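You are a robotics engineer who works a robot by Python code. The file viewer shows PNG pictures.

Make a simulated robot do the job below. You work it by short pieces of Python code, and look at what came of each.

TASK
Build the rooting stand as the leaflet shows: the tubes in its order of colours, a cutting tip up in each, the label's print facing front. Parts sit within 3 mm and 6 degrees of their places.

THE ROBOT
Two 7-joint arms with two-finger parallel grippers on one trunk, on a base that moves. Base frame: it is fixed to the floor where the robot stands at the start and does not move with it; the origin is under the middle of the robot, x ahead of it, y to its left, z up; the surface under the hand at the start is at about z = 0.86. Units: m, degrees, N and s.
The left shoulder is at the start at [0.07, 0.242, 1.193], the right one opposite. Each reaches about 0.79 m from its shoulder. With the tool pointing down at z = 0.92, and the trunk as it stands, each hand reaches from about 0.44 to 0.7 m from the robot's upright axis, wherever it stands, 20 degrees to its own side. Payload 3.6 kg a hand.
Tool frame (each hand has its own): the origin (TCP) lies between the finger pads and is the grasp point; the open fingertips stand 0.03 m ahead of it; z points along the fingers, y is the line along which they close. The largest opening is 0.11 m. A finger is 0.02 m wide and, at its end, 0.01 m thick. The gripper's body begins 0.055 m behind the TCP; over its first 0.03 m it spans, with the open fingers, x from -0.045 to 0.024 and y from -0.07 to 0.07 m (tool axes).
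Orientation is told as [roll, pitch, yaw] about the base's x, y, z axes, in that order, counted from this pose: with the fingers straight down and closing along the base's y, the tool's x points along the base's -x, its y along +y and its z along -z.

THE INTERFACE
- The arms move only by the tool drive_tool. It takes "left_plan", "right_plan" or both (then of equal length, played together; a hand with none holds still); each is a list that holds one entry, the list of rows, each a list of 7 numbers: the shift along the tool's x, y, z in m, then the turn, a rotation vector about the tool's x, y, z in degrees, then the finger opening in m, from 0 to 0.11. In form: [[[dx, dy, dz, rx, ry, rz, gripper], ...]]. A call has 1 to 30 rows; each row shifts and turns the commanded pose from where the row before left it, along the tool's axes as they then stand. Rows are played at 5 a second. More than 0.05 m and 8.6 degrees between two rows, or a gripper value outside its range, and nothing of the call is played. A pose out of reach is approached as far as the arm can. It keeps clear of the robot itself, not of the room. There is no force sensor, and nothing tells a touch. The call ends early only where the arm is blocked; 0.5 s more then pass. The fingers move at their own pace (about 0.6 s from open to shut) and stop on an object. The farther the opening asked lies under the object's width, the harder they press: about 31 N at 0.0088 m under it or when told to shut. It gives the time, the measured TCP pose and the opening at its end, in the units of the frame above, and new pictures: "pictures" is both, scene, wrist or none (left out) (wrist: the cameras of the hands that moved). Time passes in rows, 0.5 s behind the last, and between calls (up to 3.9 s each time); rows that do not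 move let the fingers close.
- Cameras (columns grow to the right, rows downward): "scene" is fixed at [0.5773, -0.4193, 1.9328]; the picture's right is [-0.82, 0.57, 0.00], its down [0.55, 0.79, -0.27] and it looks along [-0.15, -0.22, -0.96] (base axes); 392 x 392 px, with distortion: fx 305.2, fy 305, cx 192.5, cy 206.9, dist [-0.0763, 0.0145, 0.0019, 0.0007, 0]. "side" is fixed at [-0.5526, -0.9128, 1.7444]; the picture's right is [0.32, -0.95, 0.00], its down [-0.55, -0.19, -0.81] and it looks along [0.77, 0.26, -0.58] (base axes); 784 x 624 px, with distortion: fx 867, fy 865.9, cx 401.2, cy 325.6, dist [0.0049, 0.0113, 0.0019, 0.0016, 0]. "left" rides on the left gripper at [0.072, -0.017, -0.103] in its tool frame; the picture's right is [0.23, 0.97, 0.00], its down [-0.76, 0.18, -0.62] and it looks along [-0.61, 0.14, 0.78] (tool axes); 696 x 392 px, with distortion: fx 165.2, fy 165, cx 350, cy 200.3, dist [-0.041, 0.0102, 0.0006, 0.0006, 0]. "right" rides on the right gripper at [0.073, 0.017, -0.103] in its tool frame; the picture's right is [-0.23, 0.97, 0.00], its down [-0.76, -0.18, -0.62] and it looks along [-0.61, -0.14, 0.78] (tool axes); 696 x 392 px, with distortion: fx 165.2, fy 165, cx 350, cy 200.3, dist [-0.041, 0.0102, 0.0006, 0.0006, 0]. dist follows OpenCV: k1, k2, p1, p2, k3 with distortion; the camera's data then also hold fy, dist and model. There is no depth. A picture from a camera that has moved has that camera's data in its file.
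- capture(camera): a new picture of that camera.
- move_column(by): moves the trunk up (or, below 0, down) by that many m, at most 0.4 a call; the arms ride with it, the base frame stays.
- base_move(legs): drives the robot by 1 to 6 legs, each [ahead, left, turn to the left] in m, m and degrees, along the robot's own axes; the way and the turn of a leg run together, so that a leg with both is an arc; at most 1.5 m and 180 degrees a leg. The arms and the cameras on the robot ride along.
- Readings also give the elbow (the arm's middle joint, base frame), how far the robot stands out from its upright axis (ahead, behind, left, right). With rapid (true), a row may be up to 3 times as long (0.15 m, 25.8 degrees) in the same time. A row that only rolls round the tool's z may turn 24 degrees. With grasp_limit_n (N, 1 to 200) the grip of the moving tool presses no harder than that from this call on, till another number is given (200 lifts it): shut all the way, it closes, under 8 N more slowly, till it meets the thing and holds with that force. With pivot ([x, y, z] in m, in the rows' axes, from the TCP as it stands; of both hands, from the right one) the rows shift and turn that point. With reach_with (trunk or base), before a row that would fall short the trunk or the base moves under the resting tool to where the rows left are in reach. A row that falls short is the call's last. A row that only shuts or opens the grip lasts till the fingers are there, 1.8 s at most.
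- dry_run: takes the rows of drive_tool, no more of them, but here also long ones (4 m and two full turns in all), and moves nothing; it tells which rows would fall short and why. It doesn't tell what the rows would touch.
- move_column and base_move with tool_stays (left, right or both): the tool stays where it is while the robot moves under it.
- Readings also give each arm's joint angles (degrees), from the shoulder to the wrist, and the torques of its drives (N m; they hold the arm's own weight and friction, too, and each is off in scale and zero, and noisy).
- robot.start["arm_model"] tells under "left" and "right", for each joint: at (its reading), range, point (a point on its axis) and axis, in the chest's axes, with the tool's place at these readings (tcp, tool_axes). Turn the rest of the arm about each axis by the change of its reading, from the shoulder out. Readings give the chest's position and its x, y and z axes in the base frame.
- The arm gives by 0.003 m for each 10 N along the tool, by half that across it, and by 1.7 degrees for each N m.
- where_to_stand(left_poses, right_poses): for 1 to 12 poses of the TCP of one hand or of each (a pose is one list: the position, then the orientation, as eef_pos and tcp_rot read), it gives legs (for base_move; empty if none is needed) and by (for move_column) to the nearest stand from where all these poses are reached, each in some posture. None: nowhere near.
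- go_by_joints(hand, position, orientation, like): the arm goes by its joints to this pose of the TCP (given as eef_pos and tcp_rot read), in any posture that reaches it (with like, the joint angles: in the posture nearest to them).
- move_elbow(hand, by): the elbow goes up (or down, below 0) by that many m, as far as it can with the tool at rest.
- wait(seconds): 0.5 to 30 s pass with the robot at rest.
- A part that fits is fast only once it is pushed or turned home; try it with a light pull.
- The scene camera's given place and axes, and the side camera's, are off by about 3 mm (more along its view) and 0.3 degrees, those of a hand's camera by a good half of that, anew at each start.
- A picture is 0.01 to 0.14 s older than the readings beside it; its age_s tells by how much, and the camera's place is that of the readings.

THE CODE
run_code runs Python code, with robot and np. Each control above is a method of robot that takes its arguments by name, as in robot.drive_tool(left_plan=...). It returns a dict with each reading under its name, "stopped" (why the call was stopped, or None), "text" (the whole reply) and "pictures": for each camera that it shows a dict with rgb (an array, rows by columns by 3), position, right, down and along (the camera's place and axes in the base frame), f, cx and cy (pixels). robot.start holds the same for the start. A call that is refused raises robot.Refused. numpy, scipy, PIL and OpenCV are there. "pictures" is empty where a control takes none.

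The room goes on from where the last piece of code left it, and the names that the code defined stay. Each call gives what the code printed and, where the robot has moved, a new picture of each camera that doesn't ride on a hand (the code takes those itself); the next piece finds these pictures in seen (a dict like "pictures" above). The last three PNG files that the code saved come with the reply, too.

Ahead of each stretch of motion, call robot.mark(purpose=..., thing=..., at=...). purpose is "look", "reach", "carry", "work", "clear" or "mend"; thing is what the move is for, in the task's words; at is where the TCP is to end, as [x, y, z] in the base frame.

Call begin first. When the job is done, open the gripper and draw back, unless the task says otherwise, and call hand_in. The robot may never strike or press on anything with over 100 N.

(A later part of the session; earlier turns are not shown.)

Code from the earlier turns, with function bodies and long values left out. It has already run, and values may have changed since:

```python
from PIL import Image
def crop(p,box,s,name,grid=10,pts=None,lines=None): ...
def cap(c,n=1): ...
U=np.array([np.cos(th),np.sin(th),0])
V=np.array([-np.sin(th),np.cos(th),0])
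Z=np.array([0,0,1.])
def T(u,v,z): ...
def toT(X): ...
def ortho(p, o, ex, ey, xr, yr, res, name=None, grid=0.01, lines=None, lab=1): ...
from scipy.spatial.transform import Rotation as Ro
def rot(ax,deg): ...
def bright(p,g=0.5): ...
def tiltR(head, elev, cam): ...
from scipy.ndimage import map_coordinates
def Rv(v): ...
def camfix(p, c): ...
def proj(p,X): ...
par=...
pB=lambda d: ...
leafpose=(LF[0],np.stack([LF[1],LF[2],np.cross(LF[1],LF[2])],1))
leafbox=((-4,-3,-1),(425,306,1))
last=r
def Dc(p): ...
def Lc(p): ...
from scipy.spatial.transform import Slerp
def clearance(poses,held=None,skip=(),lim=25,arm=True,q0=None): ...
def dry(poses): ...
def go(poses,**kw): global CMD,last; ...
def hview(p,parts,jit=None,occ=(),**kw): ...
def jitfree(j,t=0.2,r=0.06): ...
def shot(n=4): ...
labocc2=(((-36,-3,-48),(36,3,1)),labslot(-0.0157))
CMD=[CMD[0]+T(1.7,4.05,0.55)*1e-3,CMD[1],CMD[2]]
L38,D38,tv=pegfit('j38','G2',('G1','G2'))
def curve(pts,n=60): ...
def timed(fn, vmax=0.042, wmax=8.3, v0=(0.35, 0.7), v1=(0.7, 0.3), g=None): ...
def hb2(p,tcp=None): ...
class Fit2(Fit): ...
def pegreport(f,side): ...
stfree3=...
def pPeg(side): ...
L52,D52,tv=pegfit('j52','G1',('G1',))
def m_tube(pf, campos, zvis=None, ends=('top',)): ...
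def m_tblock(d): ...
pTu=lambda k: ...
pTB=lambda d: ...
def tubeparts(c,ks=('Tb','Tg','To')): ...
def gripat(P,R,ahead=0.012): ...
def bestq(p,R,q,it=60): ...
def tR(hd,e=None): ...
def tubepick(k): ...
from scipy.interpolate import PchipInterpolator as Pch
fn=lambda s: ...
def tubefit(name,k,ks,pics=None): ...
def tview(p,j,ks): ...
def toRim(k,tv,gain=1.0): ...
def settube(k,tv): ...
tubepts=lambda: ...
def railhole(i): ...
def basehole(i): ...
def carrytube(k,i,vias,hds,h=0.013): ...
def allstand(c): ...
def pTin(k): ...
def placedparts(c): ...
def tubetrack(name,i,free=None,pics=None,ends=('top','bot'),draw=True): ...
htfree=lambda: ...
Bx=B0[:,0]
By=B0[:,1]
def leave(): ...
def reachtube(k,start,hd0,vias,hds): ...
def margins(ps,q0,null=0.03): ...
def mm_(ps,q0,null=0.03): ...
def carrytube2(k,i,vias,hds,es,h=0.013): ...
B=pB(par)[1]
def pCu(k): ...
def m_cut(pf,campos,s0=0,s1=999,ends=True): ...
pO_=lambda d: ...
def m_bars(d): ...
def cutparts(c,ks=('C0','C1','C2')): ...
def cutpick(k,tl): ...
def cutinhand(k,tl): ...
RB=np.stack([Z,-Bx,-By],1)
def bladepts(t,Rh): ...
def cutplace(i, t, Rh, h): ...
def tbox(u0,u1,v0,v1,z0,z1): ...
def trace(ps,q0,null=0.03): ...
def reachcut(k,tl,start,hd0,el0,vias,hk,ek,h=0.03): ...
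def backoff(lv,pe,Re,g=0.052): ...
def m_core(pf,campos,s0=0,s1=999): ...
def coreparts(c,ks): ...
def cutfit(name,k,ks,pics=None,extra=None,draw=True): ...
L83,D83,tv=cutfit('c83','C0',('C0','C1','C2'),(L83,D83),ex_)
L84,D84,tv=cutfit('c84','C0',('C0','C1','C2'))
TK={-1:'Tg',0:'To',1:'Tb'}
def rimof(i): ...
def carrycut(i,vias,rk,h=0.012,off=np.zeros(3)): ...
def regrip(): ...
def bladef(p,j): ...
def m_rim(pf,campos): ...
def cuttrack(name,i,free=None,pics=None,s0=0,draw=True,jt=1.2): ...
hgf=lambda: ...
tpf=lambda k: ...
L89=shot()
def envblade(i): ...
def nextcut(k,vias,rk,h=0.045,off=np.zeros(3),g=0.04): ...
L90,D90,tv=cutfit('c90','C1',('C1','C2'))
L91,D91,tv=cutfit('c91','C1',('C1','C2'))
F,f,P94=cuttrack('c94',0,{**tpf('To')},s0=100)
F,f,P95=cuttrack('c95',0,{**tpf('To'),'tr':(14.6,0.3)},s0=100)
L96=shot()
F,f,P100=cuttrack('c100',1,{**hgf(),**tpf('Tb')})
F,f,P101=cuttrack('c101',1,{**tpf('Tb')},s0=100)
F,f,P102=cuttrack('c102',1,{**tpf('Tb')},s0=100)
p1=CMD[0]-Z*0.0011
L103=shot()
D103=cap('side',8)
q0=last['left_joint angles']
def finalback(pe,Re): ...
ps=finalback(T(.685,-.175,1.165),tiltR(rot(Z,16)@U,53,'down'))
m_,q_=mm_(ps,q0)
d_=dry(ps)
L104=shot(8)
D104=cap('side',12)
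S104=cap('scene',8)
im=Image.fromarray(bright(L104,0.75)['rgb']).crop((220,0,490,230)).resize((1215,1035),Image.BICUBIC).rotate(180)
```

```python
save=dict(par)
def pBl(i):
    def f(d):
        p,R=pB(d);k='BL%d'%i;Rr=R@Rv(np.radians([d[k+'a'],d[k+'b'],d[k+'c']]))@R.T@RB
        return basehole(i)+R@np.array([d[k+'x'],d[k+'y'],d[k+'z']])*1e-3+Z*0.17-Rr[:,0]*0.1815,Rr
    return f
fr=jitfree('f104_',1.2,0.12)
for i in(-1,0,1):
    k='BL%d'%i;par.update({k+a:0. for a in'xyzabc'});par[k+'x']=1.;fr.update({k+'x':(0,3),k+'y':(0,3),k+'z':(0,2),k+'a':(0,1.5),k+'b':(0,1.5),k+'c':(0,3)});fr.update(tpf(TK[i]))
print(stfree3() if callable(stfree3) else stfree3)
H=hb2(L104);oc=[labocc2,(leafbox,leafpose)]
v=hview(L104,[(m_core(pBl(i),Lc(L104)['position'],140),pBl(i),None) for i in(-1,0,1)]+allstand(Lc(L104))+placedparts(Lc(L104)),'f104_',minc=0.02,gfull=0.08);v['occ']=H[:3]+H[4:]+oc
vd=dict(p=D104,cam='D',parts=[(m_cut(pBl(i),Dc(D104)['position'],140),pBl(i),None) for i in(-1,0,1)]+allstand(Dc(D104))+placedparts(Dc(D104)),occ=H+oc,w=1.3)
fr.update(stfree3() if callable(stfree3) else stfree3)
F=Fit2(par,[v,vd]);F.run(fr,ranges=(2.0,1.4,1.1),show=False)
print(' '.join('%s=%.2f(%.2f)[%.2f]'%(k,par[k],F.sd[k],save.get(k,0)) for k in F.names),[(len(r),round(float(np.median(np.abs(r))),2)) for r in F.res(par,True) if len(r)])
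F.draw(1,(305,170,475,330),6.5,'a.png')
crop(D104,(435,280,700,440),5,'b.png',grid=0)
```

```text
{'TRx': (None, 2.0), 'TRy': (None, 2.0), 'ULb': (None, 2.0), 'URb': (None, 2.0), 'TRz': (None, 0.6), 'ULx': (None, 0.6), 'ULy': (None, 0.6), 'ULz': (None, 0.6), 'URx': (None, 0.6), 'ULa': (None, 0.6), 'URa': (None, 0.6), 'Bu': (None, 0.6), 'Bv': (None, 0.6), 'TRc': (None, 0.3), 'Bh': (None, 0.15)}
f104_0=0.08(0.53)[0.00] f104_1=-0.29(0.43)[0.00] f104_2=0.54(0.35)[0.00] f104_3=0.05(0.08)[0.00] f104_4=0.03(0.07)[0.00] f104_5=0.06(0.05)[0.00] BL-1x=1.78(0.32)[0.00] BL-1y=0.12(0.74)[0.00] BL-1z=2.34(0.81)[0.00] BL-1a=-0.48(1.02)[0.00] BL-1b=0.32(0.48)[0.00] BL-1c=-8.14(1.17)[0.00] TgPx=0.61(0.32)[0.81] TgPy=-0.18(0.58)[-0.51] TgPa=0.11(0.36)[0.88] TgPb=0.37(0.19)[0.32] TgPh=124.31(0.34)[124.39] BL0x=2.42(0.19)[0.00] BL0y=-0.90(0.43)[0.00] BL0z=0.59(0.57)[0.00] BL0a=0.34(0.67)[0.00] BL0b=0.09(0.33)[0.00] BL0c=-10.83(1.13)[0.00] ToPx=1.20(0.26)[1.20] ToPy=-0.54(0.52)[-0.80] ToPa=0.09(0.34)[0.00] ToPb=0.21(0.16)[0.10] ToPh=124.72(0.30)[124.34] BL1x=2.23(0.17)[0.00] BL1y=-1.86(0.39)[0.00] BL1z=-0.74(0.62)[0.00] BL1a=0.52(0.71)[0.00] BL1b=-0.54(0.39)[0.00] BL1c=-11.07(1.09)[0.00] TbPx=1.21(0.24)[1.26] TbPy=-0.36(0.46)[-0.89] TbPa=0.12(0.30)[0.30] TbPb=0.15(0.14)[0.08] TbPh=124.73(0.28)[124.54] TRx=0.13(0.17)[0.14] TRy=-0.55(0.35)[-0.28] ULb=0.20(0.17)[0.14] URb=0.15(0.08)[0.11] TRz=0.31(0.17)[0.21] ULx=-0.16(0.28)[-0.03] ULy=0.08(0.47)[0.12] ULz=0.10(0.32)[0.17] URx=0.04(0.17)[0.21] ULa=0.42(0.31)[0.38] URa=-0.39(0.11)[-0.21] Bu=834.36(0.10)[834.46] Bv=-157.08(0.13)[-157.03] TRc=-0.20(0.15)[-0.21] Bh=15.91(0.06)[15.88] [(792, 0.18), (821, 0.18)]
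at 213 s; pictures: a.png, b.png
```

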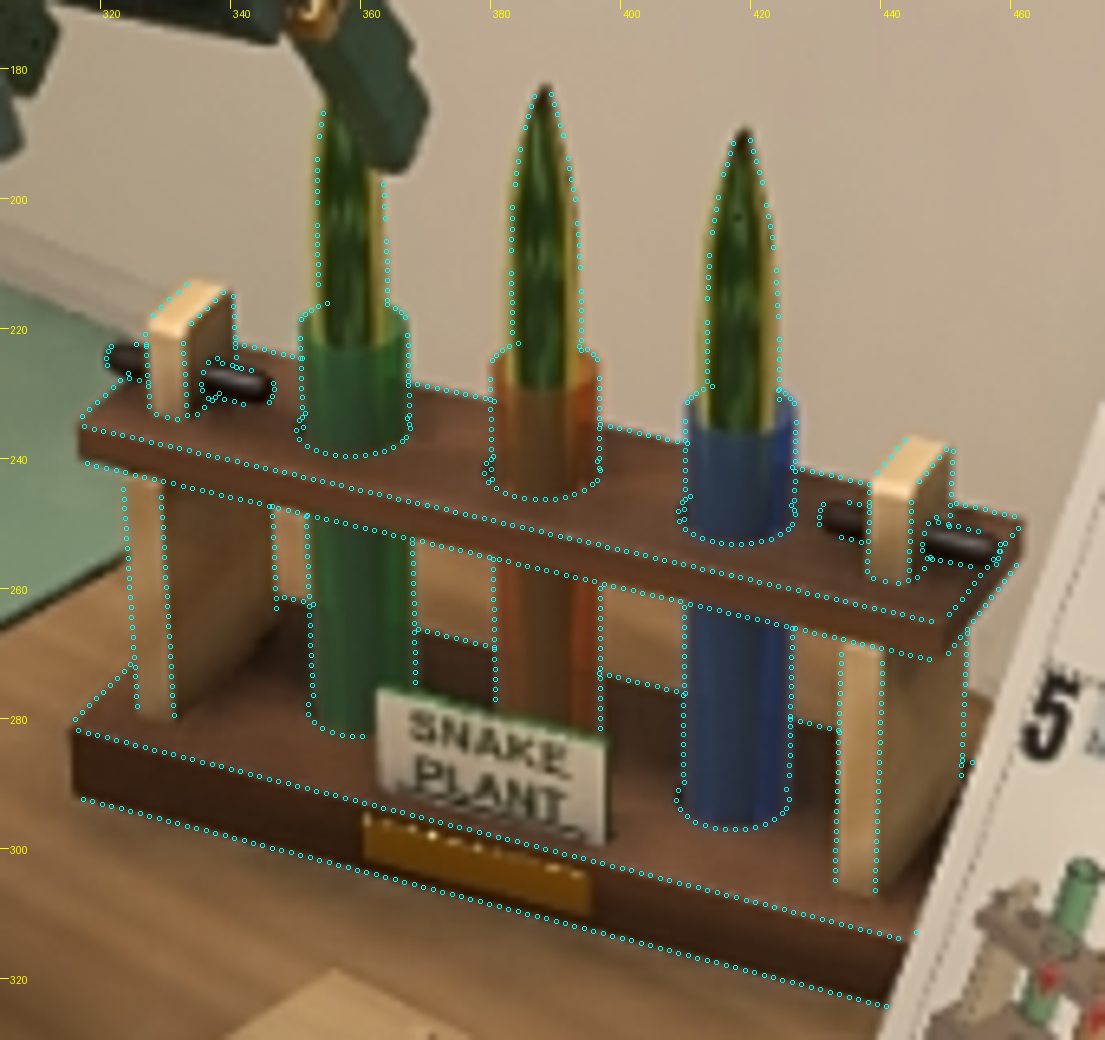

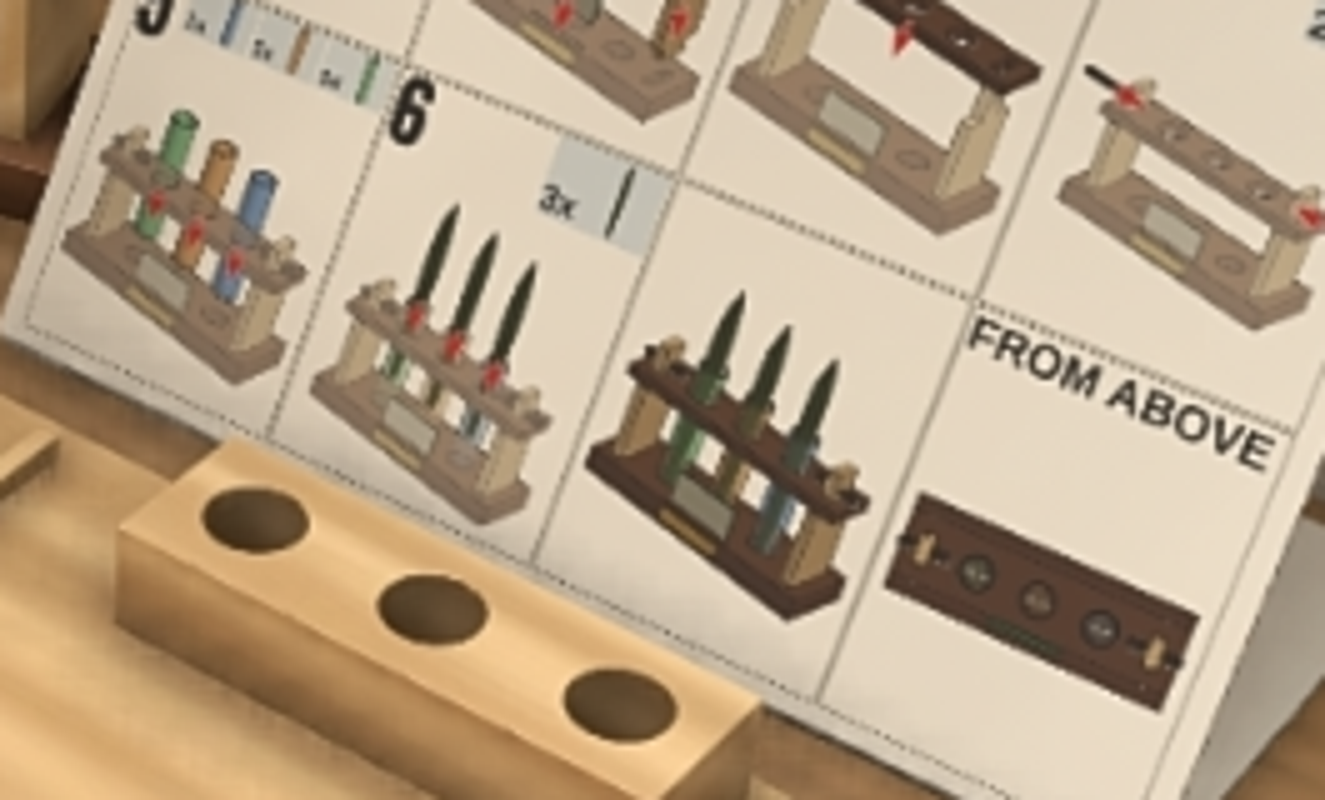

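```python
fr={**jitfree('f104_',1.2,0.12),**jitfree('f103_',1.2,0.15)}
for i in(-1,0,1):
    k='BL%d'%i;par.update({k+a:0. for a in'xyzabc'});par[k+'x']=1.;fr.update({k+'x':(0,3),k+'y':(0,3),k+'z':(0,2),k+'a':(0,1.5),k+'b':(0,1.5),k+'c':(0,6)})
vs=[]
for nm,p in(('f104_',L104),('f103_',L103)):
    H=hb2(p);v=hview(p,[(m_core(pBl(i),Lc(p)['position'],140),pBl(i),None) for i in(-1,0,1)]+allstand(Lc(p))+placedparts(Lc(p)),nm,minc=0.02,gfull=0.08);v['occ']=H[:3]+H[4:]+oc;vs.append(v)
vs.append(dict(p=D104,cam='D',parts=[(m_core(pBl(i),Dc(D104)['position'],140),pBl(i),None) for i in(-1,0,1)]+allstand(Dc(D104))+placedparts(Dc(D104)),occ=hb2(L104)+oc,w=1.0))
F=Fit2(par,vs);F.run(fr,ranges=(1.8,1.3,1.0),show=False)
print(' '.join('%s=%.2f(%.2f)'%(k,par[k],F.sd[k]) for k in F.names),[(len(r),round(float(np.median(np.abs(r))),2)) for r in F.res(par,True) if len(r)])
F.draw(1,(310,110,520,245),6,'a.png',g=0.7)
for s in(-1,1):pegreport(pPeg(s),s)
```

```text
f104_0=0.14(0.43) f104_1=-0.19(0.36) f104_2=0.54(0.26) f104_3=0.06(0.06) f104_4=0.02(0.06) f104_5=0.06(0.04) f103_0=0.36(0.09) f103_1=0.19(0.12) f103_2=-1.50(0.10) f103_3=-0.11(0.05) f103_4=-0.21(0.03) f103_5=-0.06(0.02) BL-1x=1.90(0.18) BL-1y=-2.63(0.24) BL-1z=2.71(0.63) BL-1a=-0.02(0.42) BL-1b=0.36(0.33) BL-1c=1.65(0.54) BL0x=2.02(0.15) BL0y=-1.83(0.32) BL0z=2.31(0.67) BL0a=-0.48(0.58) BL0b=0.11(0.26) BL0c=-0.94(0.79) BL1x=1.82(0.10) BL1y=-2.42(0.34) BL1z=2.38(0.77) BL1a=-0.27(0.80) BL1b=0.30(0.22) BL1c=-1.88(1.69) [(791, 0.18), (1031, 0.23), (809, 0.17)]
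tip [23.99  0.   -0.3 ] held end [-25.61   0.    -0.3 ] mid x -0.81 yaw -0.00 pitch 0.00 hole axis [ 0.3 -0.2]
tip [24.82  0.   -0.4 ] held end [-24.78   0.    -0.4 ] mid x 0.02 yaw -0.00 pitch 0.00 hole axis [ 0.47 -0.15]
at 213 s; pictures: a.png
```

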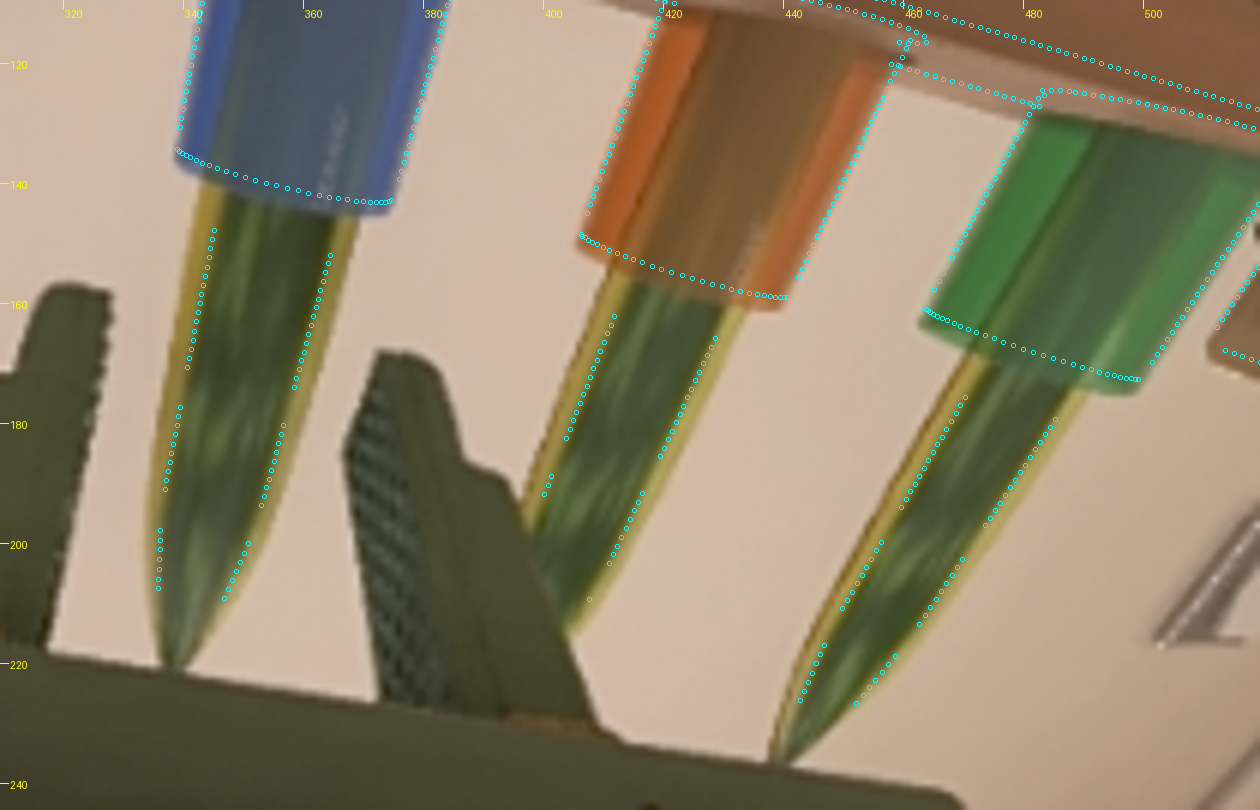

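```python
for i in range(6):par['f103_%d'%i]=0.
par['f103_2']=-1.5
H=hb2(L103);v=hview(L103,allstand(Lc(L103))+placedparts(Lc(L103)),'f103_',minc=0.02,gfull=0.08);v['occ']=H[:3]+H[4:]+oc
F0=Fit2(par,[v]);F0.run(jitfree('f103_',2.0,0.15),ranges=(5,4,3,2,1.2),show=False);print([round(par['f103_%d'%i],2) for i in range(6)],[(len(r),round(float(np.median(np.abs(r))),2)) for r in F0.res(par,True) if len(r)])
for i in(-1,0,1):
    k='BL%d'%i;par.update({k+a:0. for a in'xyzabc'});par[k+'x']=1.3;fr[k+'z']=(0,0.7)
fr.update({'PLx':(None,2),'PRx':(None,2)});fr.update(jitfree('f103_',2.0,0.15))
F=Fit2(par,vs);F.run(fr,ranges=(2.0,1.4,1.0),show=False)
print(' '.join('%s=%.2f(%.2f)'%(k,par[k],F.sd[k]) for k in F.names),[(len(r),round(float(np.median(np.abs(r))),2)) for r in F.res(par,True) if len(r)])
F.draw(1,(250,50,540,245),4.4,'a.png',g=0.7)
for s in(-1,1):pegreport(pPeg(s),s)
for i in(-1,0,1):
    p_,R_=pBl(i)(par);pr,Rr=pTin(TK[i])(par);print(i,'blade at rim - tube axis',(B.T@(p_+R_[:,0]*0.136-pr)*1e3)[:2].round(2),'mid - hole axis',(B.T@(p_+R_[:,0]*0.11-basehole(i))*1e3)[:2].round(2))
```

```text
[np.float64(1.1), np.float64(-1.0), np.float64(-2.54), np.float64(0.13), np.float64(-0.2), np.float64(-0.28)] [(1446, 0.27)]
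f104_0=0.52(0.43) f104_1=-0.23(0.36) f104_2=0.42(0.26) f104_3=0.05(0.06) f104_4=-0.02(0.06) f104_5=0.02(0.04) f103_0=1.06(0.08) f103_1=-1.02(0.08) f103_2=-2.58(0.07) f103_3=0.12(0.03) f103_4=-0.20(0.03) f103_5=-0.27(0.02) BL-1x=0.88(0.18) BL-1y=-0.85(0.22) BL-1z=0.36(0.49) BL-1a=0.19(0.46) BL-1b=0.06(0.31) BL-1c=13.48(0.75) BL0x=1.91(0.15) BL0y=-1.87(0.32) BL0z=0.99(0.52) BL0a=-0.69(0.60) BL0b=0.04(0.28) BL0c=-0.97(0.78) BL1x=1.54(0.09) BL1y=-2.29(0.31) BL1z=0.39(0.51) BL1a=-0.07(0.76) BL1b=0.11(0.20) BL1c=-0.64(1.67) PLx=-1.25(0.12) PRx=0.34(0.07) [(791, 0.17), (1570, 0.24), (807, 0.17)]
tip [23.54  0.   -0.3 ] held end [-26.05   0.    -0.3 ] mid x -1.25 yaw -0.00 pitch 0.00 hole axis [ 0.3 -0.2]
tip [25.14  0.   -0.4 ] held end [-24.46   0.    -0.4 ] mid x 0.34 yaw -0.00 pitch 0.00 hole axis [ 0.47 -0.15]
-1 blade at rim - tube axis [-0.6  -0.29] mid - hole axis [ 0.78 -0.62]
0 blade at rim - tube axis [ 0.23 -1.69] mid - hole axis [ 1.86 -2.73]
1 blade at rim - tube axis [-0.08 -1.73] mid - hole axis [ 1.41 -2.37]
at 213 s; pictures: a.png
```

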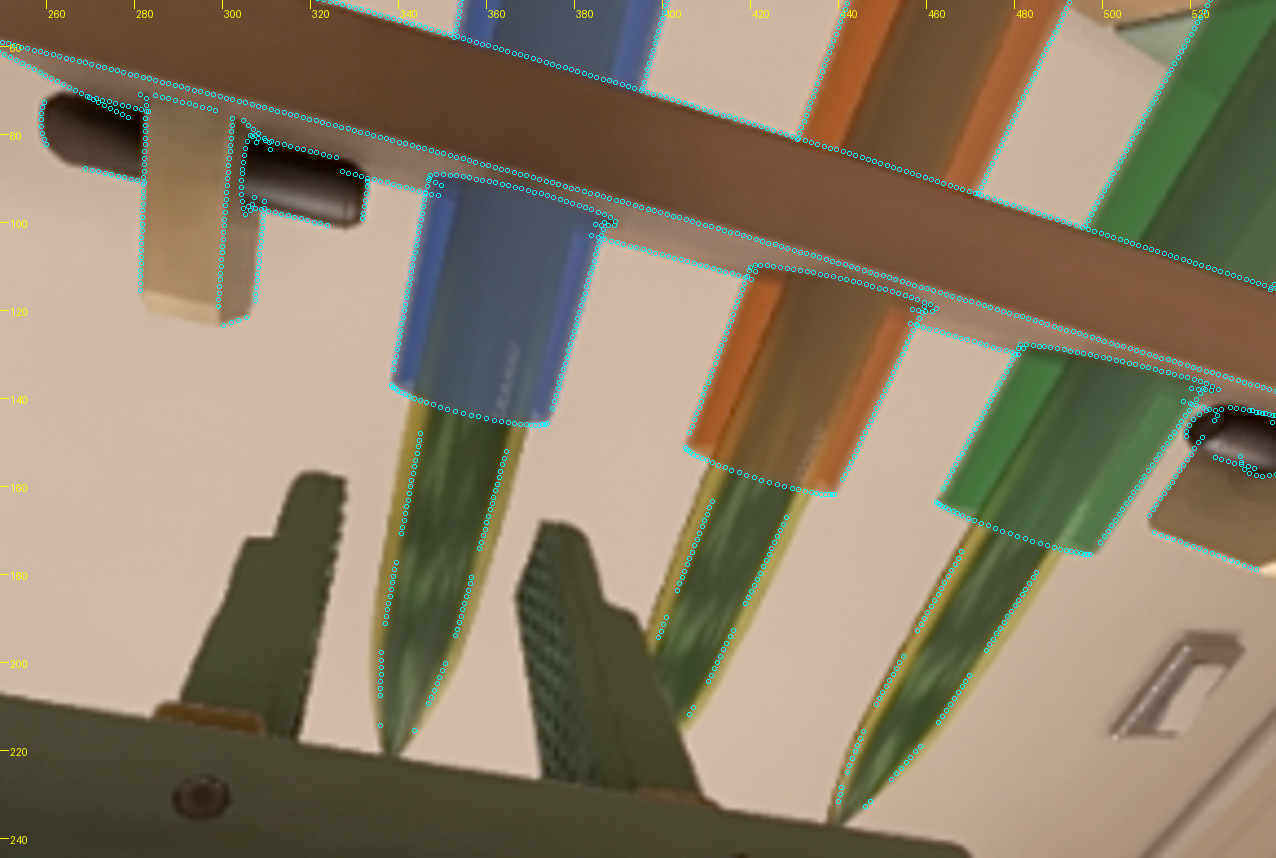

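```python
def camof(p,j):return camfix(Lc(p),[0]*6) if j is None else None
def prof(cam,o,z,ch,xs):
    X=o*[1,1,0]+Z*z+xs[:,None]*Bx*1e-3;uv=proj(cam,X);im=(cam['rgb'][...,ch]/255.)**2.2
    return map_coordinates(im,[uv[:,1],uv[:,0]],order=1)
def edges(cam,o,zs,ch,hw,wid):
    xs=np.arange(-hw-wid-4,hw+wid+4,0.05);P_=np.mean([prof(cam,o,z,ch,xs) for z in zs],0);out=[]
    for sg in(-1,1):
        x=xs*sg;bg=np.median(P_[(x>hw+wid)&(x<hw+wid+3)]);fg=np.median(P_[(x>hw-wid-2)&(x<hw-wid)])
        m=(x>hw-wid)&(x<hw+wid);fr_=np.clip((bg-P_[m])/(bg-fg),0,1.05);out.append(sg*(hw-wid+fr_.sum()*0.05))
    return out
views={-1:[('L89',L89),('L95',P95[0]),('L96',L96),('L101',P101[0]),('L102',P102[0]),('L103',L103),('L104',L104),('D',D103)],0:[('L96',L96),('L101',P101[0]),('L102',P102[0]),('L103',L103),('L104',L104),('D',D104)],1:[('L103',L103),('L104',L104),('D',D104)]}
jn={'L95':'c95_','L101':'c101_','L102':'c102_','L103':'f103_','L104':'f104_'}
for nm,p in(('L89',L89),('L96',L96)):
    j='f'+nm+'_';H=hb2(p);v=hview(p,allstand(Lc(p))+placedparts(Lc(p)),j,minc=0.02,gfull=0.08);v['occ']=H[:3]+H[4:]+oc
    F0=Fit2(par,[v]);F0.run(jitfree(j,2.0,0.15),ranges=(5,4,3,2,1.2),show=False);jn[nm]=j;print(nm,[round(float(par[j+str(i)]),2) for i in range(6)],[(len(r),round(float(np.median(np.abs(r))),2)) for r in F0.res(par,True) if len(r)])
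def fullcam(nm,p):
    if nm=='D':c=Dc(p)
    else:c=F.cam(dict(p=p,cam='L',jit=jn[nm]),par)
    c=dict(c);c['rgb']=p['rgb'];return c
ims=[]
for i in(-1,0,1):
    o=basehole(i);rows=[];row=[]
    for nm,p in views[i]:
        c=fullcam(nm,p);cb=B.T@(np.array(c['position'])-o)*1e3;th=np.arctan2(-cb[0],-cb[1])
        eb=edges(c,o,np.arange(1.019,1.029,0.001),2,11.3,3.5);xb=np.mean(eb)
        row.append(np.array(ortho(c,o*[1,1,0],Bx,Z,(-0.03,0.03),(0.975,1.06),0.0004,grid=0)))
        rows.append((np.tan(th),xb));print(i,nm,'view %.0f'%np.degrees(th),'blade edges',np.round(eb,2),'centre %.2f'%xb)
    R_=np.array(rows);sol=np.linalg.lstsq(np.c_[np.ones(len(R_)),-R_[:,0]],R_[:,1],rcond=None)[0];print('  blade x,y vs hole axis',sol.round(2),'res',(R_[:,1]-sol[0]+R_[:,0]*sol[1]).round(2))
    ims.append(np.hstack(row+[np.zeros_like(row[0])]*(8-len(row))))
Image.fromarray(np.vstack(ims)).save('a.png')
```

```text
L89 [-0.74, -1.18, -1.06, 0.04, 0.05, -0.04] [(1397, 0.28)]
L96 [-0.73, -0.92, -1.94, -0.05, 0.03, -0.1] [(1521, 0.23)]
-1 L89 view -7 blade edges [-10.    12.76] centre 1.38
-1 L95 view -29 blade edges [-12.04  11.39] centre -0.33
-1 L96 view -29 blade edges [-11.93  11.54] centre -0.20
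-1 L101 view -43 blade edges [-13.76  10.45] centre -1.65
-1 L102 view -44 blade edges [-13.73  10.4 ] centre -1.66
-1 L103 view -44 blade edges [-13.72  10.47] centre -1.63
-1 L104 view -11 blade edges [-10.13  12.03] centre 0.95
-1 D view -28 blade edges [-11.08  11.71] centre 0.32
  blade x,y vs hole axis [ 1.81 -3.61] res [ 0.04 -0.17 -0.02 -0.07 -0.05  0.01 -0.17  0.43]
0 L96 view -7 blade edges [-9.75 12.82] centre 1.53
0 L101 view -28 blade edges [-11.48  11.41] centre -0.03
0 L102 view -28 blade edges [-11.44  11.4 ] centre -0.02
0 L103 view -28 blade edges [-11.42  11.62] centre 0.10
0 L104 view 1 blade edges [-9.4  12.81] centre 1.71
0 D view -26 blade edges [-10.37  11.92] centre 0.78
  blade x,y vs hole axis [ 1.78 -3.02] res [ 0.15 -0.21 -0.19 -0.06 -0.14  0.46]
1 L103 view -7 blade edges [-10.26  12.46] centre 1.10
1 L104 view 13 blade edges [-9.54 13.47] centre 1.96
1 D view -24 blade edges [-11.13  11.56] centre 0.21
  blade x,y vs hole axis [ 1.37 -2.59] res [ 0.04 -0.02 -0.02]
at 213 s; pictures: a.png
```

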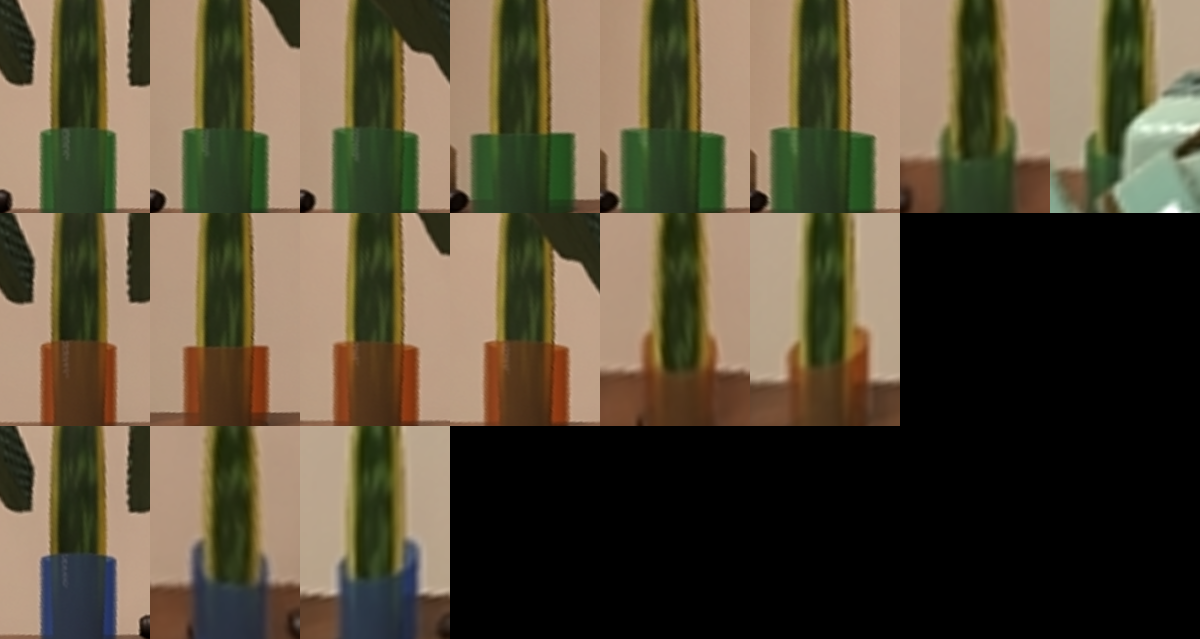

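```python
def angprof(cam,o,zs,ch,xs):
    # samples on the vertical plane through the hole axis that faces the camera; x positive to the viewer's right
    cp=np.array(cam['position']);dv=(o-cp)*[1,1,0];dv/=np.linalg.norm(dv);n=np.cross(dv,Z)
    im=(cam['rgb'].astype(float)@np.array(ch)/255.)**2.2;out=[]
    for z in zs:
        uv=proj(cam,o*[1,1,0]+Z*z+xs[:,None]*n*1e-3)
        if uv[:,1].min()<1:continue
        out.append(map_coordinates(im,[uv[:,1],uv[:,0]],order=3))
    return (np.mean(out,0) if out else None),n
def gradedge(xs,P_,x0,w,sign):
    g=np.gradient(P_,xs)*sign;m=(xs>x0-w)&(xs<x0+w);k=np.where(m)[0][g[m].argmax()];h=g[k]*0.35;a=k;b=k
    while a>0 and g[a]>h:a-=1
    while b<len(g)-1 and g[b]>h:b+=1
    ww=g[a+1:b]-h;return float((xs[a+1:b]*ww).sum()/ww.sum())
xs=np.arange(-24,24,0.05);TCH={-1:(0,1,0),0:(1,0,0),1:(0,0,1)};OCH={-1:(1,0,0),0:(0,0,1),1:(1,0,0)}
near={-1:[('L89',L89),('L95',P95[0]),('L96',L96),('L102',P102[0]),('L103',L103)],0:[('L96',L96),('L101',P101[0]),('L102',P102[0]),('L103',L103)],1:[('L103',L103)]}
for i in(-1,0,1):
    o=basehole(i);res={}
    for nm,p in near[i]+[('D',D104),('L104',L104)]:
        c=fullcam(nm,p);far=nm in('D','L104');txt=''
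        for lab,zs,s in(('top',np.arange(1.022,1.03,0.001),155),('in',np.arange(0.992,0.998,0.001),124),('low',np.arange(0.94,0.948,0.001),73),('foot',np.arange(0.905,0.915,0.001),39)):
            if far and lab in('in','low'):continue
            if not far and lab=='foot':continue
            P_,n=angprof(c,o,zs,(0,0,1) if lab=='top' else TCH[i],xs)
            if P_ is None:continue
            nb=B.T@n;hw=np.interp(s,[0,150],[6.3,11])*abs(nb[0])+1.2*abs(nb[1]);c0=1.4*nb[0]-2.2*nb[1]
            e=[gradedge(xs,P_,c0+sg*hw,2.2,sg) for sg in(-1,1)];res.setdefault('blade '+lab,[]).append((nb[0],nb[1],np.mean(e)));txt+=' | %s c %.2f w %.1f'%(lab,np.mean(e),e[1]-e[0])
            if lab in('in','low'):
                P2,n=angprof(c,o,zs,OCH[i],xs);e=[gradedge(xs,P2,1.2*nb[0]+sg*14.8,2.2,sg) for sg in(-1,1)];res.setdefault('tube '+lab,[]).append((nb[0],nb[1],np.mean(e)));txt+=' tube c %.2f w %.1f'%(np.mean(e),e[1]-e[0])
        print(i,nm,nb[:2].round(2),txt)
    for k,rw in res.items():
        rw=np.array(rw)
        if len(rw)>1:sol=np.linalg.lstsq(rw[:,:2],rw[:,2],rcond=None)[0];print('    ',k,sol.round(2),'res',(rw[:,2]-rw[:,:2]@sol).round(2))
```

```text
-1 L89 [0.99 0.13]  | top c 1.36 w 22.7 | in c 1.50 w 21.5 tube c 1.36 w 30.4 | low c 1.59 w 18.5 tube c 1.26 w 30.4
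-1 L95 [0.88 0.48]  | top c 0.02 w 21.0 | in c 1.14 w 17.9 tube c 0.75 w 30.5 | low c 0.21 w 17.1 tube c 0.76 w 30.4
-1 L96 [0.88 0.48]  | top c 0.15 w 21.1 | in c 1.18 w 17.9 tube c 0.83 w 30.5 | low c 0.27 w 17.1 tube c 0.79 w 30.5
-1 L102 [0.73 0.69]  | top c -1.11 w 17.8 | in c -0.06 w 15.0 tube c 0.41 w 30.4 | low c -0.02 w 13.1 tube c 0.76 w 29.8
-1 L103 [0.72 0.69]  | top c -1.10 w 17.8 | in c -0.08 w 15.1 tube c 0.39 w 30.4 | low c -0.10 w 13.2 tube c 0.72 w 29.8
-1 D [0.88 0.47]  | top c 0.71 w 20.5 | foot c 1.51 w 12.1
-1 L104 [0.98 0.19]  | top c 1.13 w 21.5 | foot c 2.04 w 12.1
     blade top [ 1.95 -3.4 ] res [-0.13 -0.06  0.08 -0.18 -0.16  0.59 -0.15]
     blade in [ 2.04 -1.97] res [-0.27  0.29  0.34 -0.19 -0.2 ]
     tube in [ 1.48 -0.99] res [ 0.03 -0.07  0.01  0.02  0.01]
     blade low [ 1.66 -2.04] res [ 0.21 -0.27 -0.2   0.18  0.11]
     tube low [ 1.19 -0.3 ] res [ 0.11 -0.15 -0.11  0.09  0.06]
     blade foot [ 2.27 -1.04] res [-0. -0.]
0 L96 [0.99 0.13]  | top c 1.56 w 22.5 | in c 1.58 w 21.4 tube c 1.55 w 30.4 | low c 1.55 w 18.5 tube c 1.44 w 30.3
0 L101 [0.88 0.47]  | top c 0.24 w 20.7 | in c 1.33 w 17.6 tube c 1.06 w 30.4 | low c 0.24 w 17.0 tube c 1.09 w 30.3
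0 L102 [0.88 0.47]  | top c 0.25 w 20.6 | in c 1.28 w 17.6 tube c 1.06 w 30.4 | low c 0.19 w 17.0 tube c 1.05 w 30.4
0 L103 [0.88 0.47]  | top c 0.41 w 20.8 | in c 1.44 w 17.6 tube c 1.17 w 30.5 | low c 0.37 w 16.9 tube c 1.17 w 30.4
0 D [0.9  0.44]  | top c 0.95 w 20.3 | foot c 1.23 w 13.0
0 L104 [ 1.   -0.02]  | top c 1.92 w 22.2 | foot c 2.43 w 13.5
     blade top [ 1.9  -2.66] res [ 0.02 -0.19 -0.18 -0.01  0.4  -0.04]
     blade in [ 1.61 -0.15] res [ 0.   -0.02 -0.07  0.09]
     tube in [ 1.67 -0.81] res [ 0.   -0.04 -0.04  0.08]
     blade low [ 1.97 -3.12] res [ 0.   -0.04 -0.07  0.11]
     tube low [ 1.52 -0.51] res [ 0.   -0.02 -0.05  0.07]
     blade foot [ 2.38 -2.09] res [-0. -0.]
1 L103 [0.99 0.12]  | top c 1.08 w 22.7 | in c 1.22 w 21.6 tube c 1.45 w 30.4 | low c 1.22 w 18.6 tube c 1.37 w 30.3
1 D [0.92 0.4 ]  | top c 0.07 w 22.3 | foot c 1.18 w 12.6
1 L104 [ 0.97 -0.23]  | top c 2.07 w 22.5 | foot c 2.78 w 13.0
     blade top [ 1.43 -3.05] res [ 0.03 -0.02 -0.02]
     blade foot [ 2.31 -2.33] res [0. 0.]
at 213 s; pictures: none, as the robot has not moved
```

```python
def lyingcentre(c,v0,u,z=878.3):
    xs=np.arange(-18,18,0.05);im=(c['rgb'][...,2]/255.)**2.2;P_=[]
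    for uu in np.arange(u-5,u+5,1.):
        uv=proj(c,T(uu*1e-3,v0*1e-3,z*1e-3)+xs[:,None]*V*1e-3);P_.append(map_coordinates(im,[uv[:,1],uv[:,0]],order=3))
    P_=np.mean(P_,0);e=[gradedge(xs,P_,sg*11.3,3.0,sg) for sg in(-1,1)];return v0+np.mean(e),e[1]-e[0]
for nm,p,ks in(('c83_',L83,(0,1,2)),('c84_',L84,(0,1,2)),('c90_',L90,(1,2)),('c91_',L91,(1,2))):
    c=dict(F.cam(dict(p=p,cam='L',jit=nm),par));c['rgb']=p['rgb'];cp=toT(np.array(c['position']))*1e3
    for u in(520,545):
        rs=np.array([lyingcentre(c,-478.5-65.2*k,u) for k in ks]);sp=-np.polyfit(ks,rs[:,0],1)[0]
        print(nm,u,'cam',cp.round(1),rs.round(2).tolist(),'spacing %.2f'%sp,'mid-plane z %.2f'%(cp[2]-(cp[2]-878.3)*65/sp))
crop(bright(L84,0.8),(170,40,420,200),5,'a.png')
```

```text
c83_ 520 cam [ 536.7 -496.3 1075.8] [[-479.77, 26.01], [-543.87, 22.37], [-609.66, 22.02]] spacing 64.95 mid-plane z 878.14
c83_ 545 cam [ 536.7 -496.3 1075.8] [[-478.43, 16.37], [-546.54, 20.65], [-609.79, 24.27]] spacing 65.68 mid-plane z 880.35
c84_ 520 cam [ 527.2 -494.3 1016.6] [[-478.39, 22.42], [-545.76, 18.39], [-610.08, 21.27]] spacing 65.84 mid-plane z 880.07
c84_ 545 cam [ 527.2 -494.3 1016.6] [[-479.19, 18.1], [-544.55, 23.81], [-607.71, 28.5]] spacing 64.26 mid-plane z 876.71
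c90_ 520 cam [ 534.5 -561.1 1044.8] [[-545.13, 25.92], [-609.11, 21.94]] spacing 63.98 mid-plane z 875.65
c90_ 545 cam [ 534.5 -561.1 1044.8] [[-545.85, 20.57], [-609.46, 24.13]] spacing 63.61 mid-plane z 874.65
c91_ 520 cam [ 526.5 -560.7 1015.5] [[-545.3, 25.49], [-610.77, 18.71]] spacing 65.47 mid-plane z 879.28
c91_ 545 cam [ 526.5 -560.7 1015.5] [[-545.71, 20.4], [-609.49, 23.62]] spacing 63.78 mid-plane z 875.68
at 213 s; pictures: a.png
```

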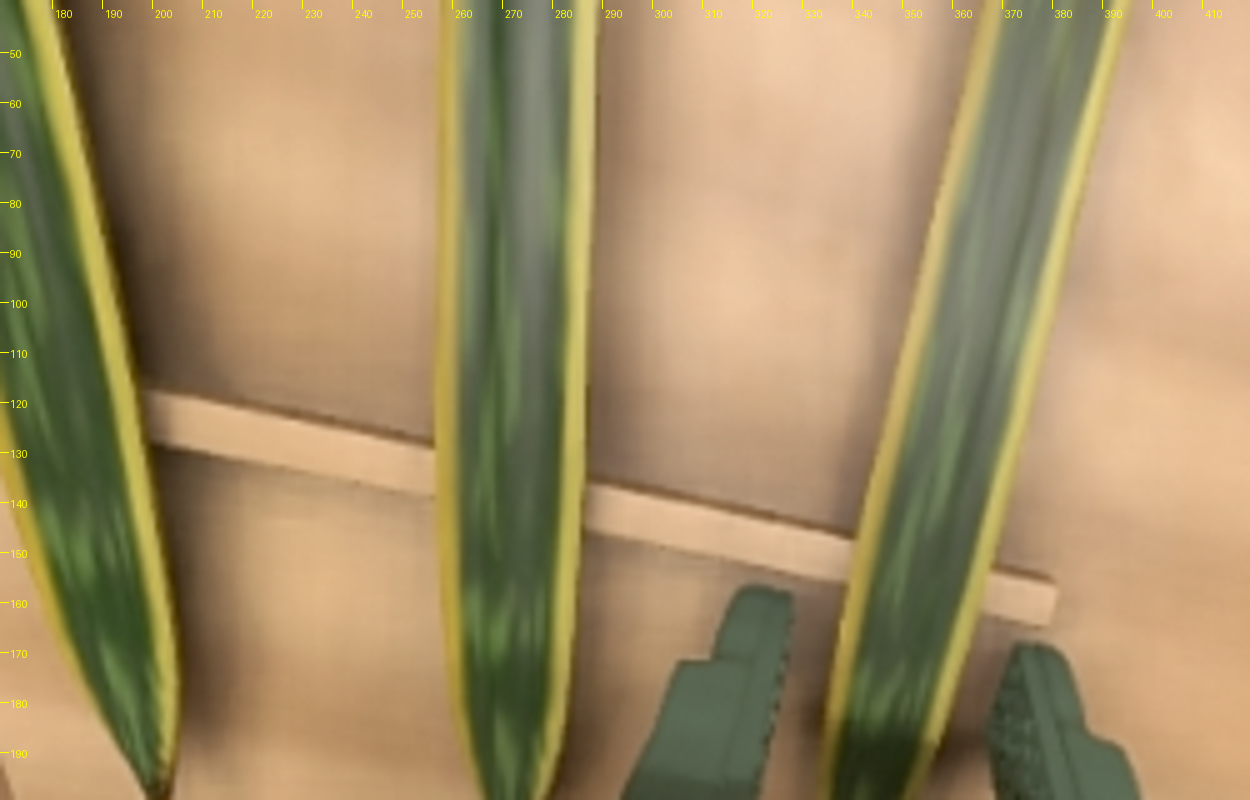

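```python
def lyingcentre(c,v0,u,z=878.3):
    xs=np.arange(-18,18,0.05);rgb=(c['rgb']/255.)**2.2;im=rgb[...,1]-0.66*rgb[...,0]+0*rgb[...,2];P_=[];R_=[]
    for uu in np.arange(u-12,u+12,1.):
        uv=proj(c,T(uu*1e-3,v0*1e-3,z*1e-3)+xs[:,None]*V*1e-3);R_.append([map_coordinates(rgb[...,k],[uv[:,1],uv[:,0]],order=3) for k in range(3)])
    R_=np.mean(R_,0);P_=R_[1]/R_[0];e=[]
    for sg in(-1,1):
        x=xs*sg;bg=np.median(P_[(x>14.5)&(x<16.5)]);fg=np.median(P_[(x>9.3)&(x<9.9)]);m=(x>9.6)&(x<14.5);e.append(sg*(9.6+np.clip((P_[m]-bg)/(fg-bg),0,1).sum()*0.05))
    return v0+np.mean(e),e[1]-e[0]
strips=[]
for nm,p,ks in(('c83_',L83,(0,1,2)),('c84_',L84,(0,1,2)),('c90_',L90,(1,2)),('c91_',L91,(1,2))):
    c=dict(F.cam(dict(p=p,cam='L',jit=nm),par));c['rgb']=p['rgb'];cp=toT(np.array(c['position']))*1e3
    for u in(535,):
        rs=np.array([lyingcentre(c,-478.5-65.6*k,u) for k in ks]);sp=-np.polyfit(ks,rs[:,0],1)[0]
        print(nm,u,'cam',cp.round(1),rs.round(2).tolist(),'spacing %.2f'%sp,'mid-plane z %.2f'%(cp[2]-(cp[2]-878.3)*65/sp))
    strips.append(np.array(ortho(c,T(0,0,0.8783),-V,U,(0.46,0.63),(0.540,0.570),0.000125,grid=0.005,lab=2)))
Image.fromarray(np.vstack(strips)).save('a.png')
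```

```text
c83_ 535 cam [ 536.7 -496.3 1075.8] [[-478.2, 21.57], [-544.17, 21.32], [-609.96, 21.37]] spacing 65.88 mid-plane z 880.94
c84_ 535 cam [ 527.2 -494.3 1016.6] [[-478.21, 21.46], [-544.34, 21.15], [-610.21, 21.18]] spacing 66.00 mid-plane z 880.39
c90_ 535 cam [ 534.5 -561.1 1044.8] [[-543.62, 21.33], [-609.89, 21.8]] spacing 66.27 mid-plane z 881.50
c91_ 535 cam [ 526.5 -560.7 1015.5] [[-543.64, 21.26], [-609.81, 21.52]] spacing 66.17 mid-plane z 880.72
at 213 s; pictures: a.png
```

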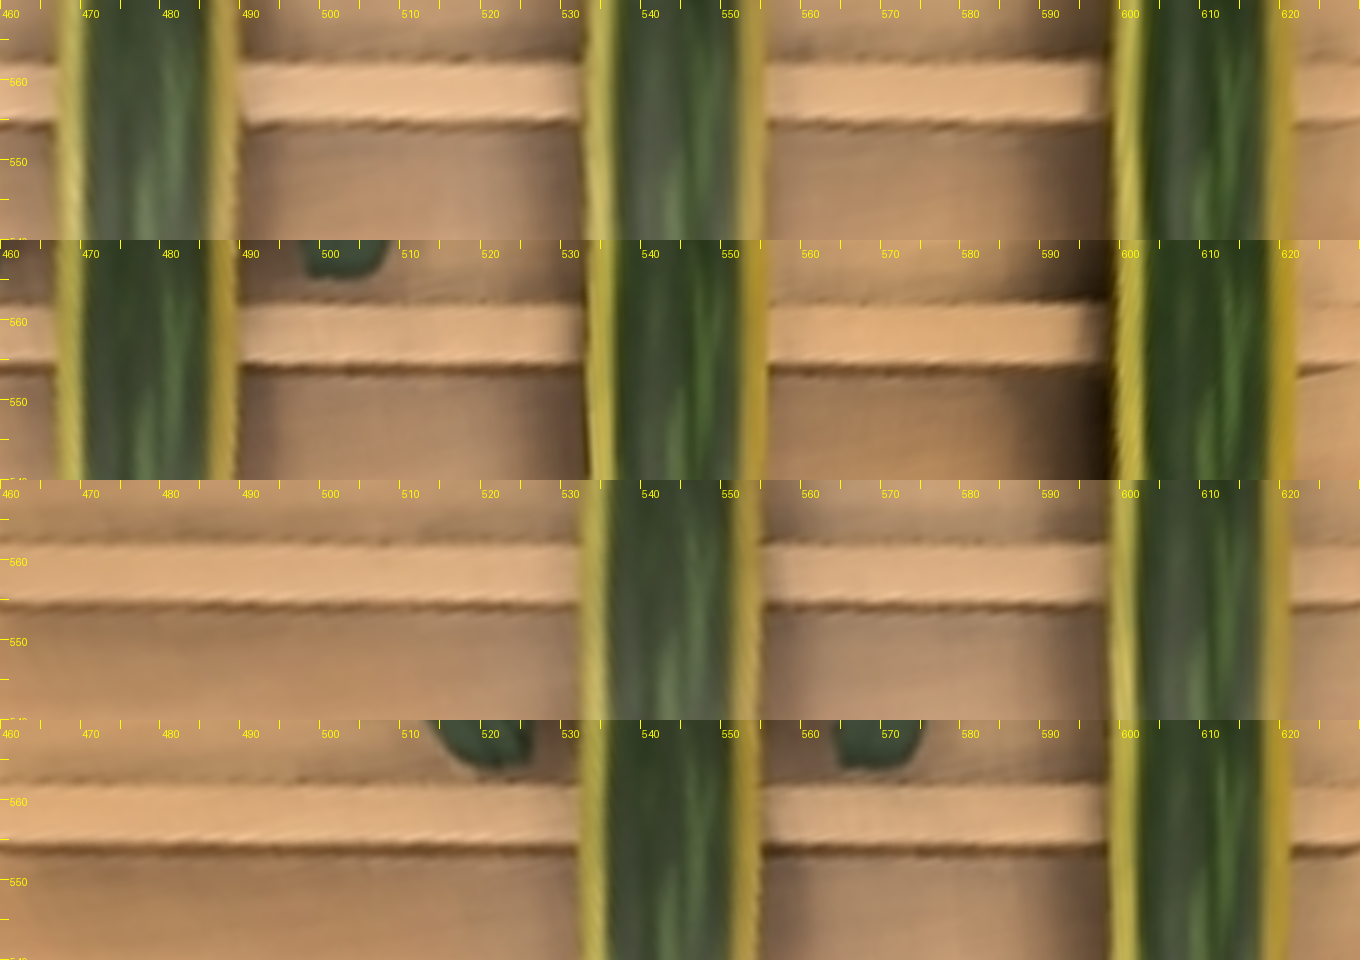

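```python
def cw(nm,p):
    c=dict(F.cam(dict(p=p,cam='L',jit=nm),par));c['rgb']=bright(p,0.7)['rgb'];return c
# standing blades: rectify on the plane through the blade's long axis and its normal (x = const), right = to the back
ims=[]
for i,x in((-1,1.8),(0,1.8)):
    row=[]
    for nm,p in(('c101_',P101[0]),('c100_',P100[0]),('c94_',P94[0])):
        if i==0 and nm=='c94_':row.append(np.zeros_like(row[0]));continue
        c=cw(nm,p);row.append(np.array(ortho(c,basehole(i)*[1,1,0]+Bx*x*1e-3,By,Z,(-0.02,0.02),(1.055,1.1),0.0001,grid=0.002,lab=2,lines=[[(0,1.055),(0,1.1)]])))
    ims.append(np.hstack(row))
Image.fromarray(np.vstack(ims)).save('a.png')
# lying blades: rectify on the vertical plane through the blade's axis
ims=[]
for nm,p in(('c52_',L52),('c38_',L38)):
    c=cw(nm,p)
    for v0 in(-543.4,-608.4):ims.append(np.array(ortho(c,T(0,v0*1e-3,0),U,Z,(0.54,0.64),(0.866,0.890),0.00008,grid=0.002,lab=2)))
Image.fromarray(np.vstack(ims)).save('b.png')
```

```text
at 213 s; pictures: a.png, b.png
```

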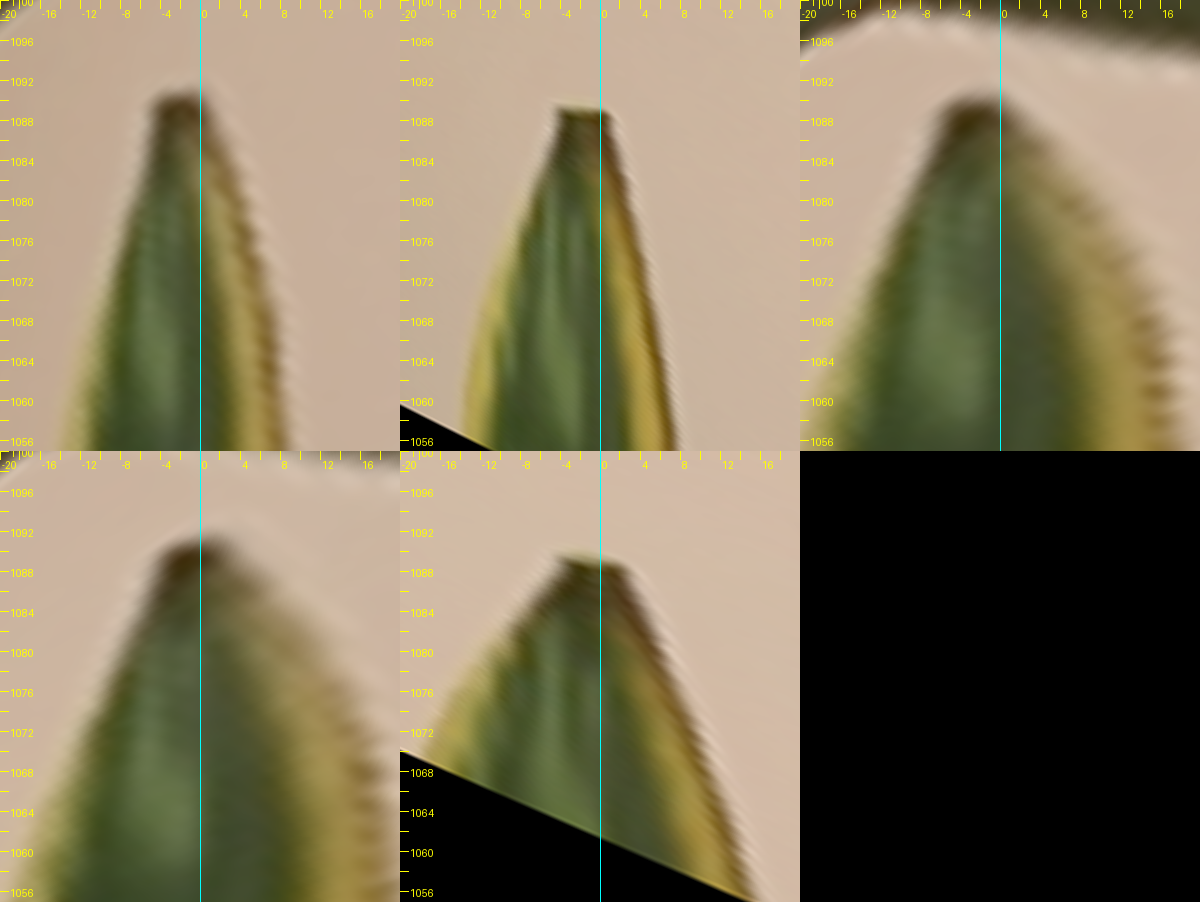

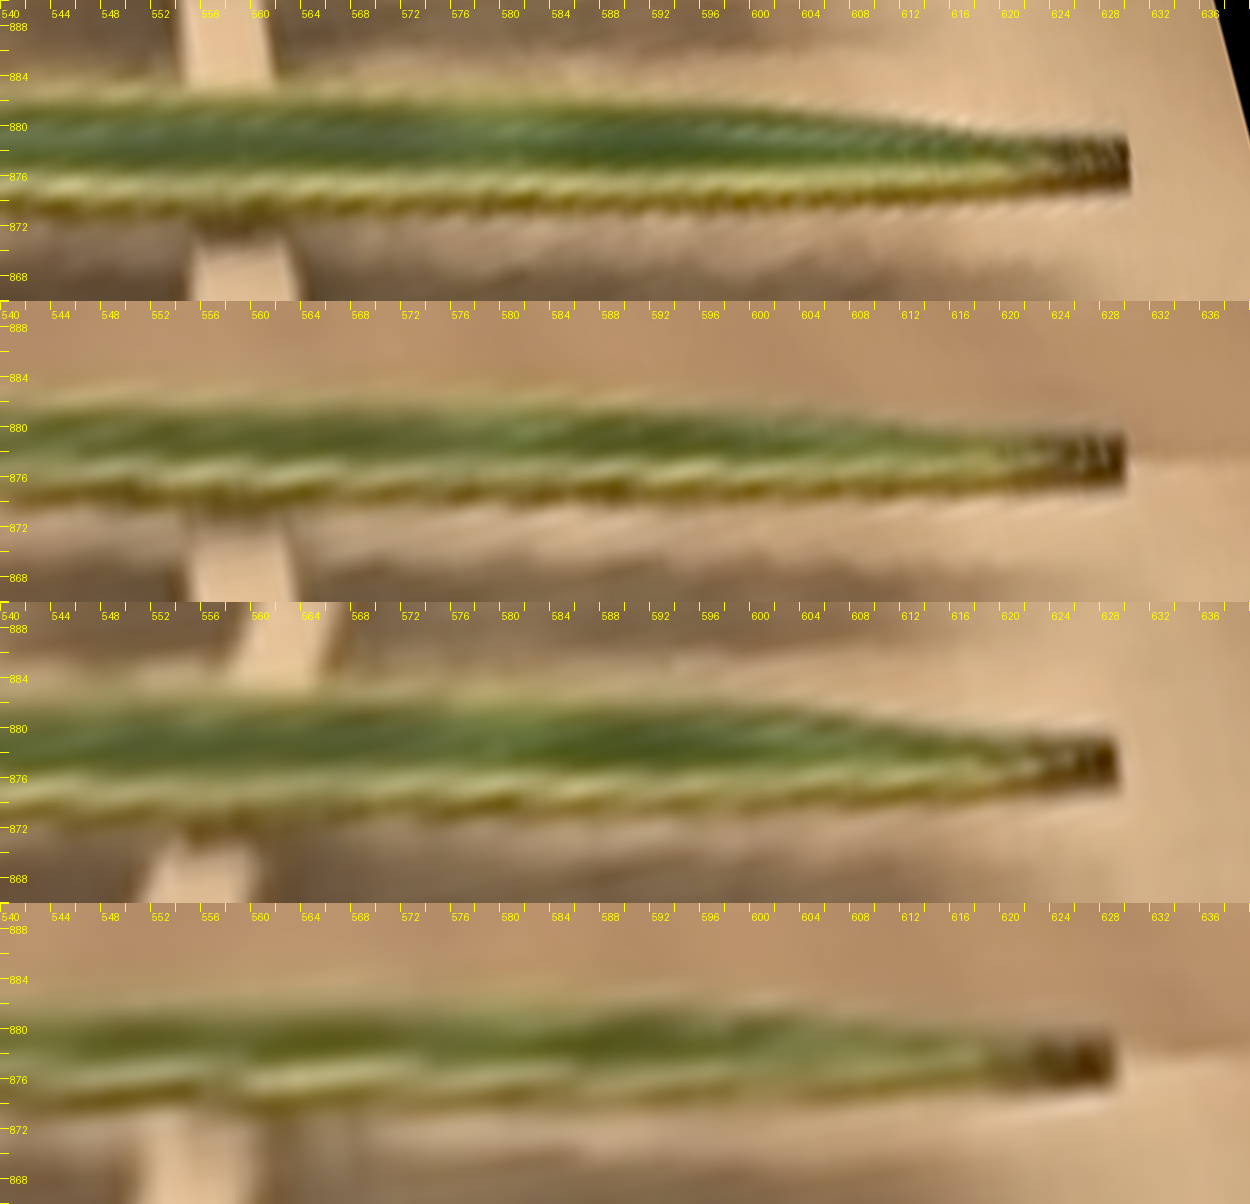

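Request:
hand_in()

```text
Handed in.
```

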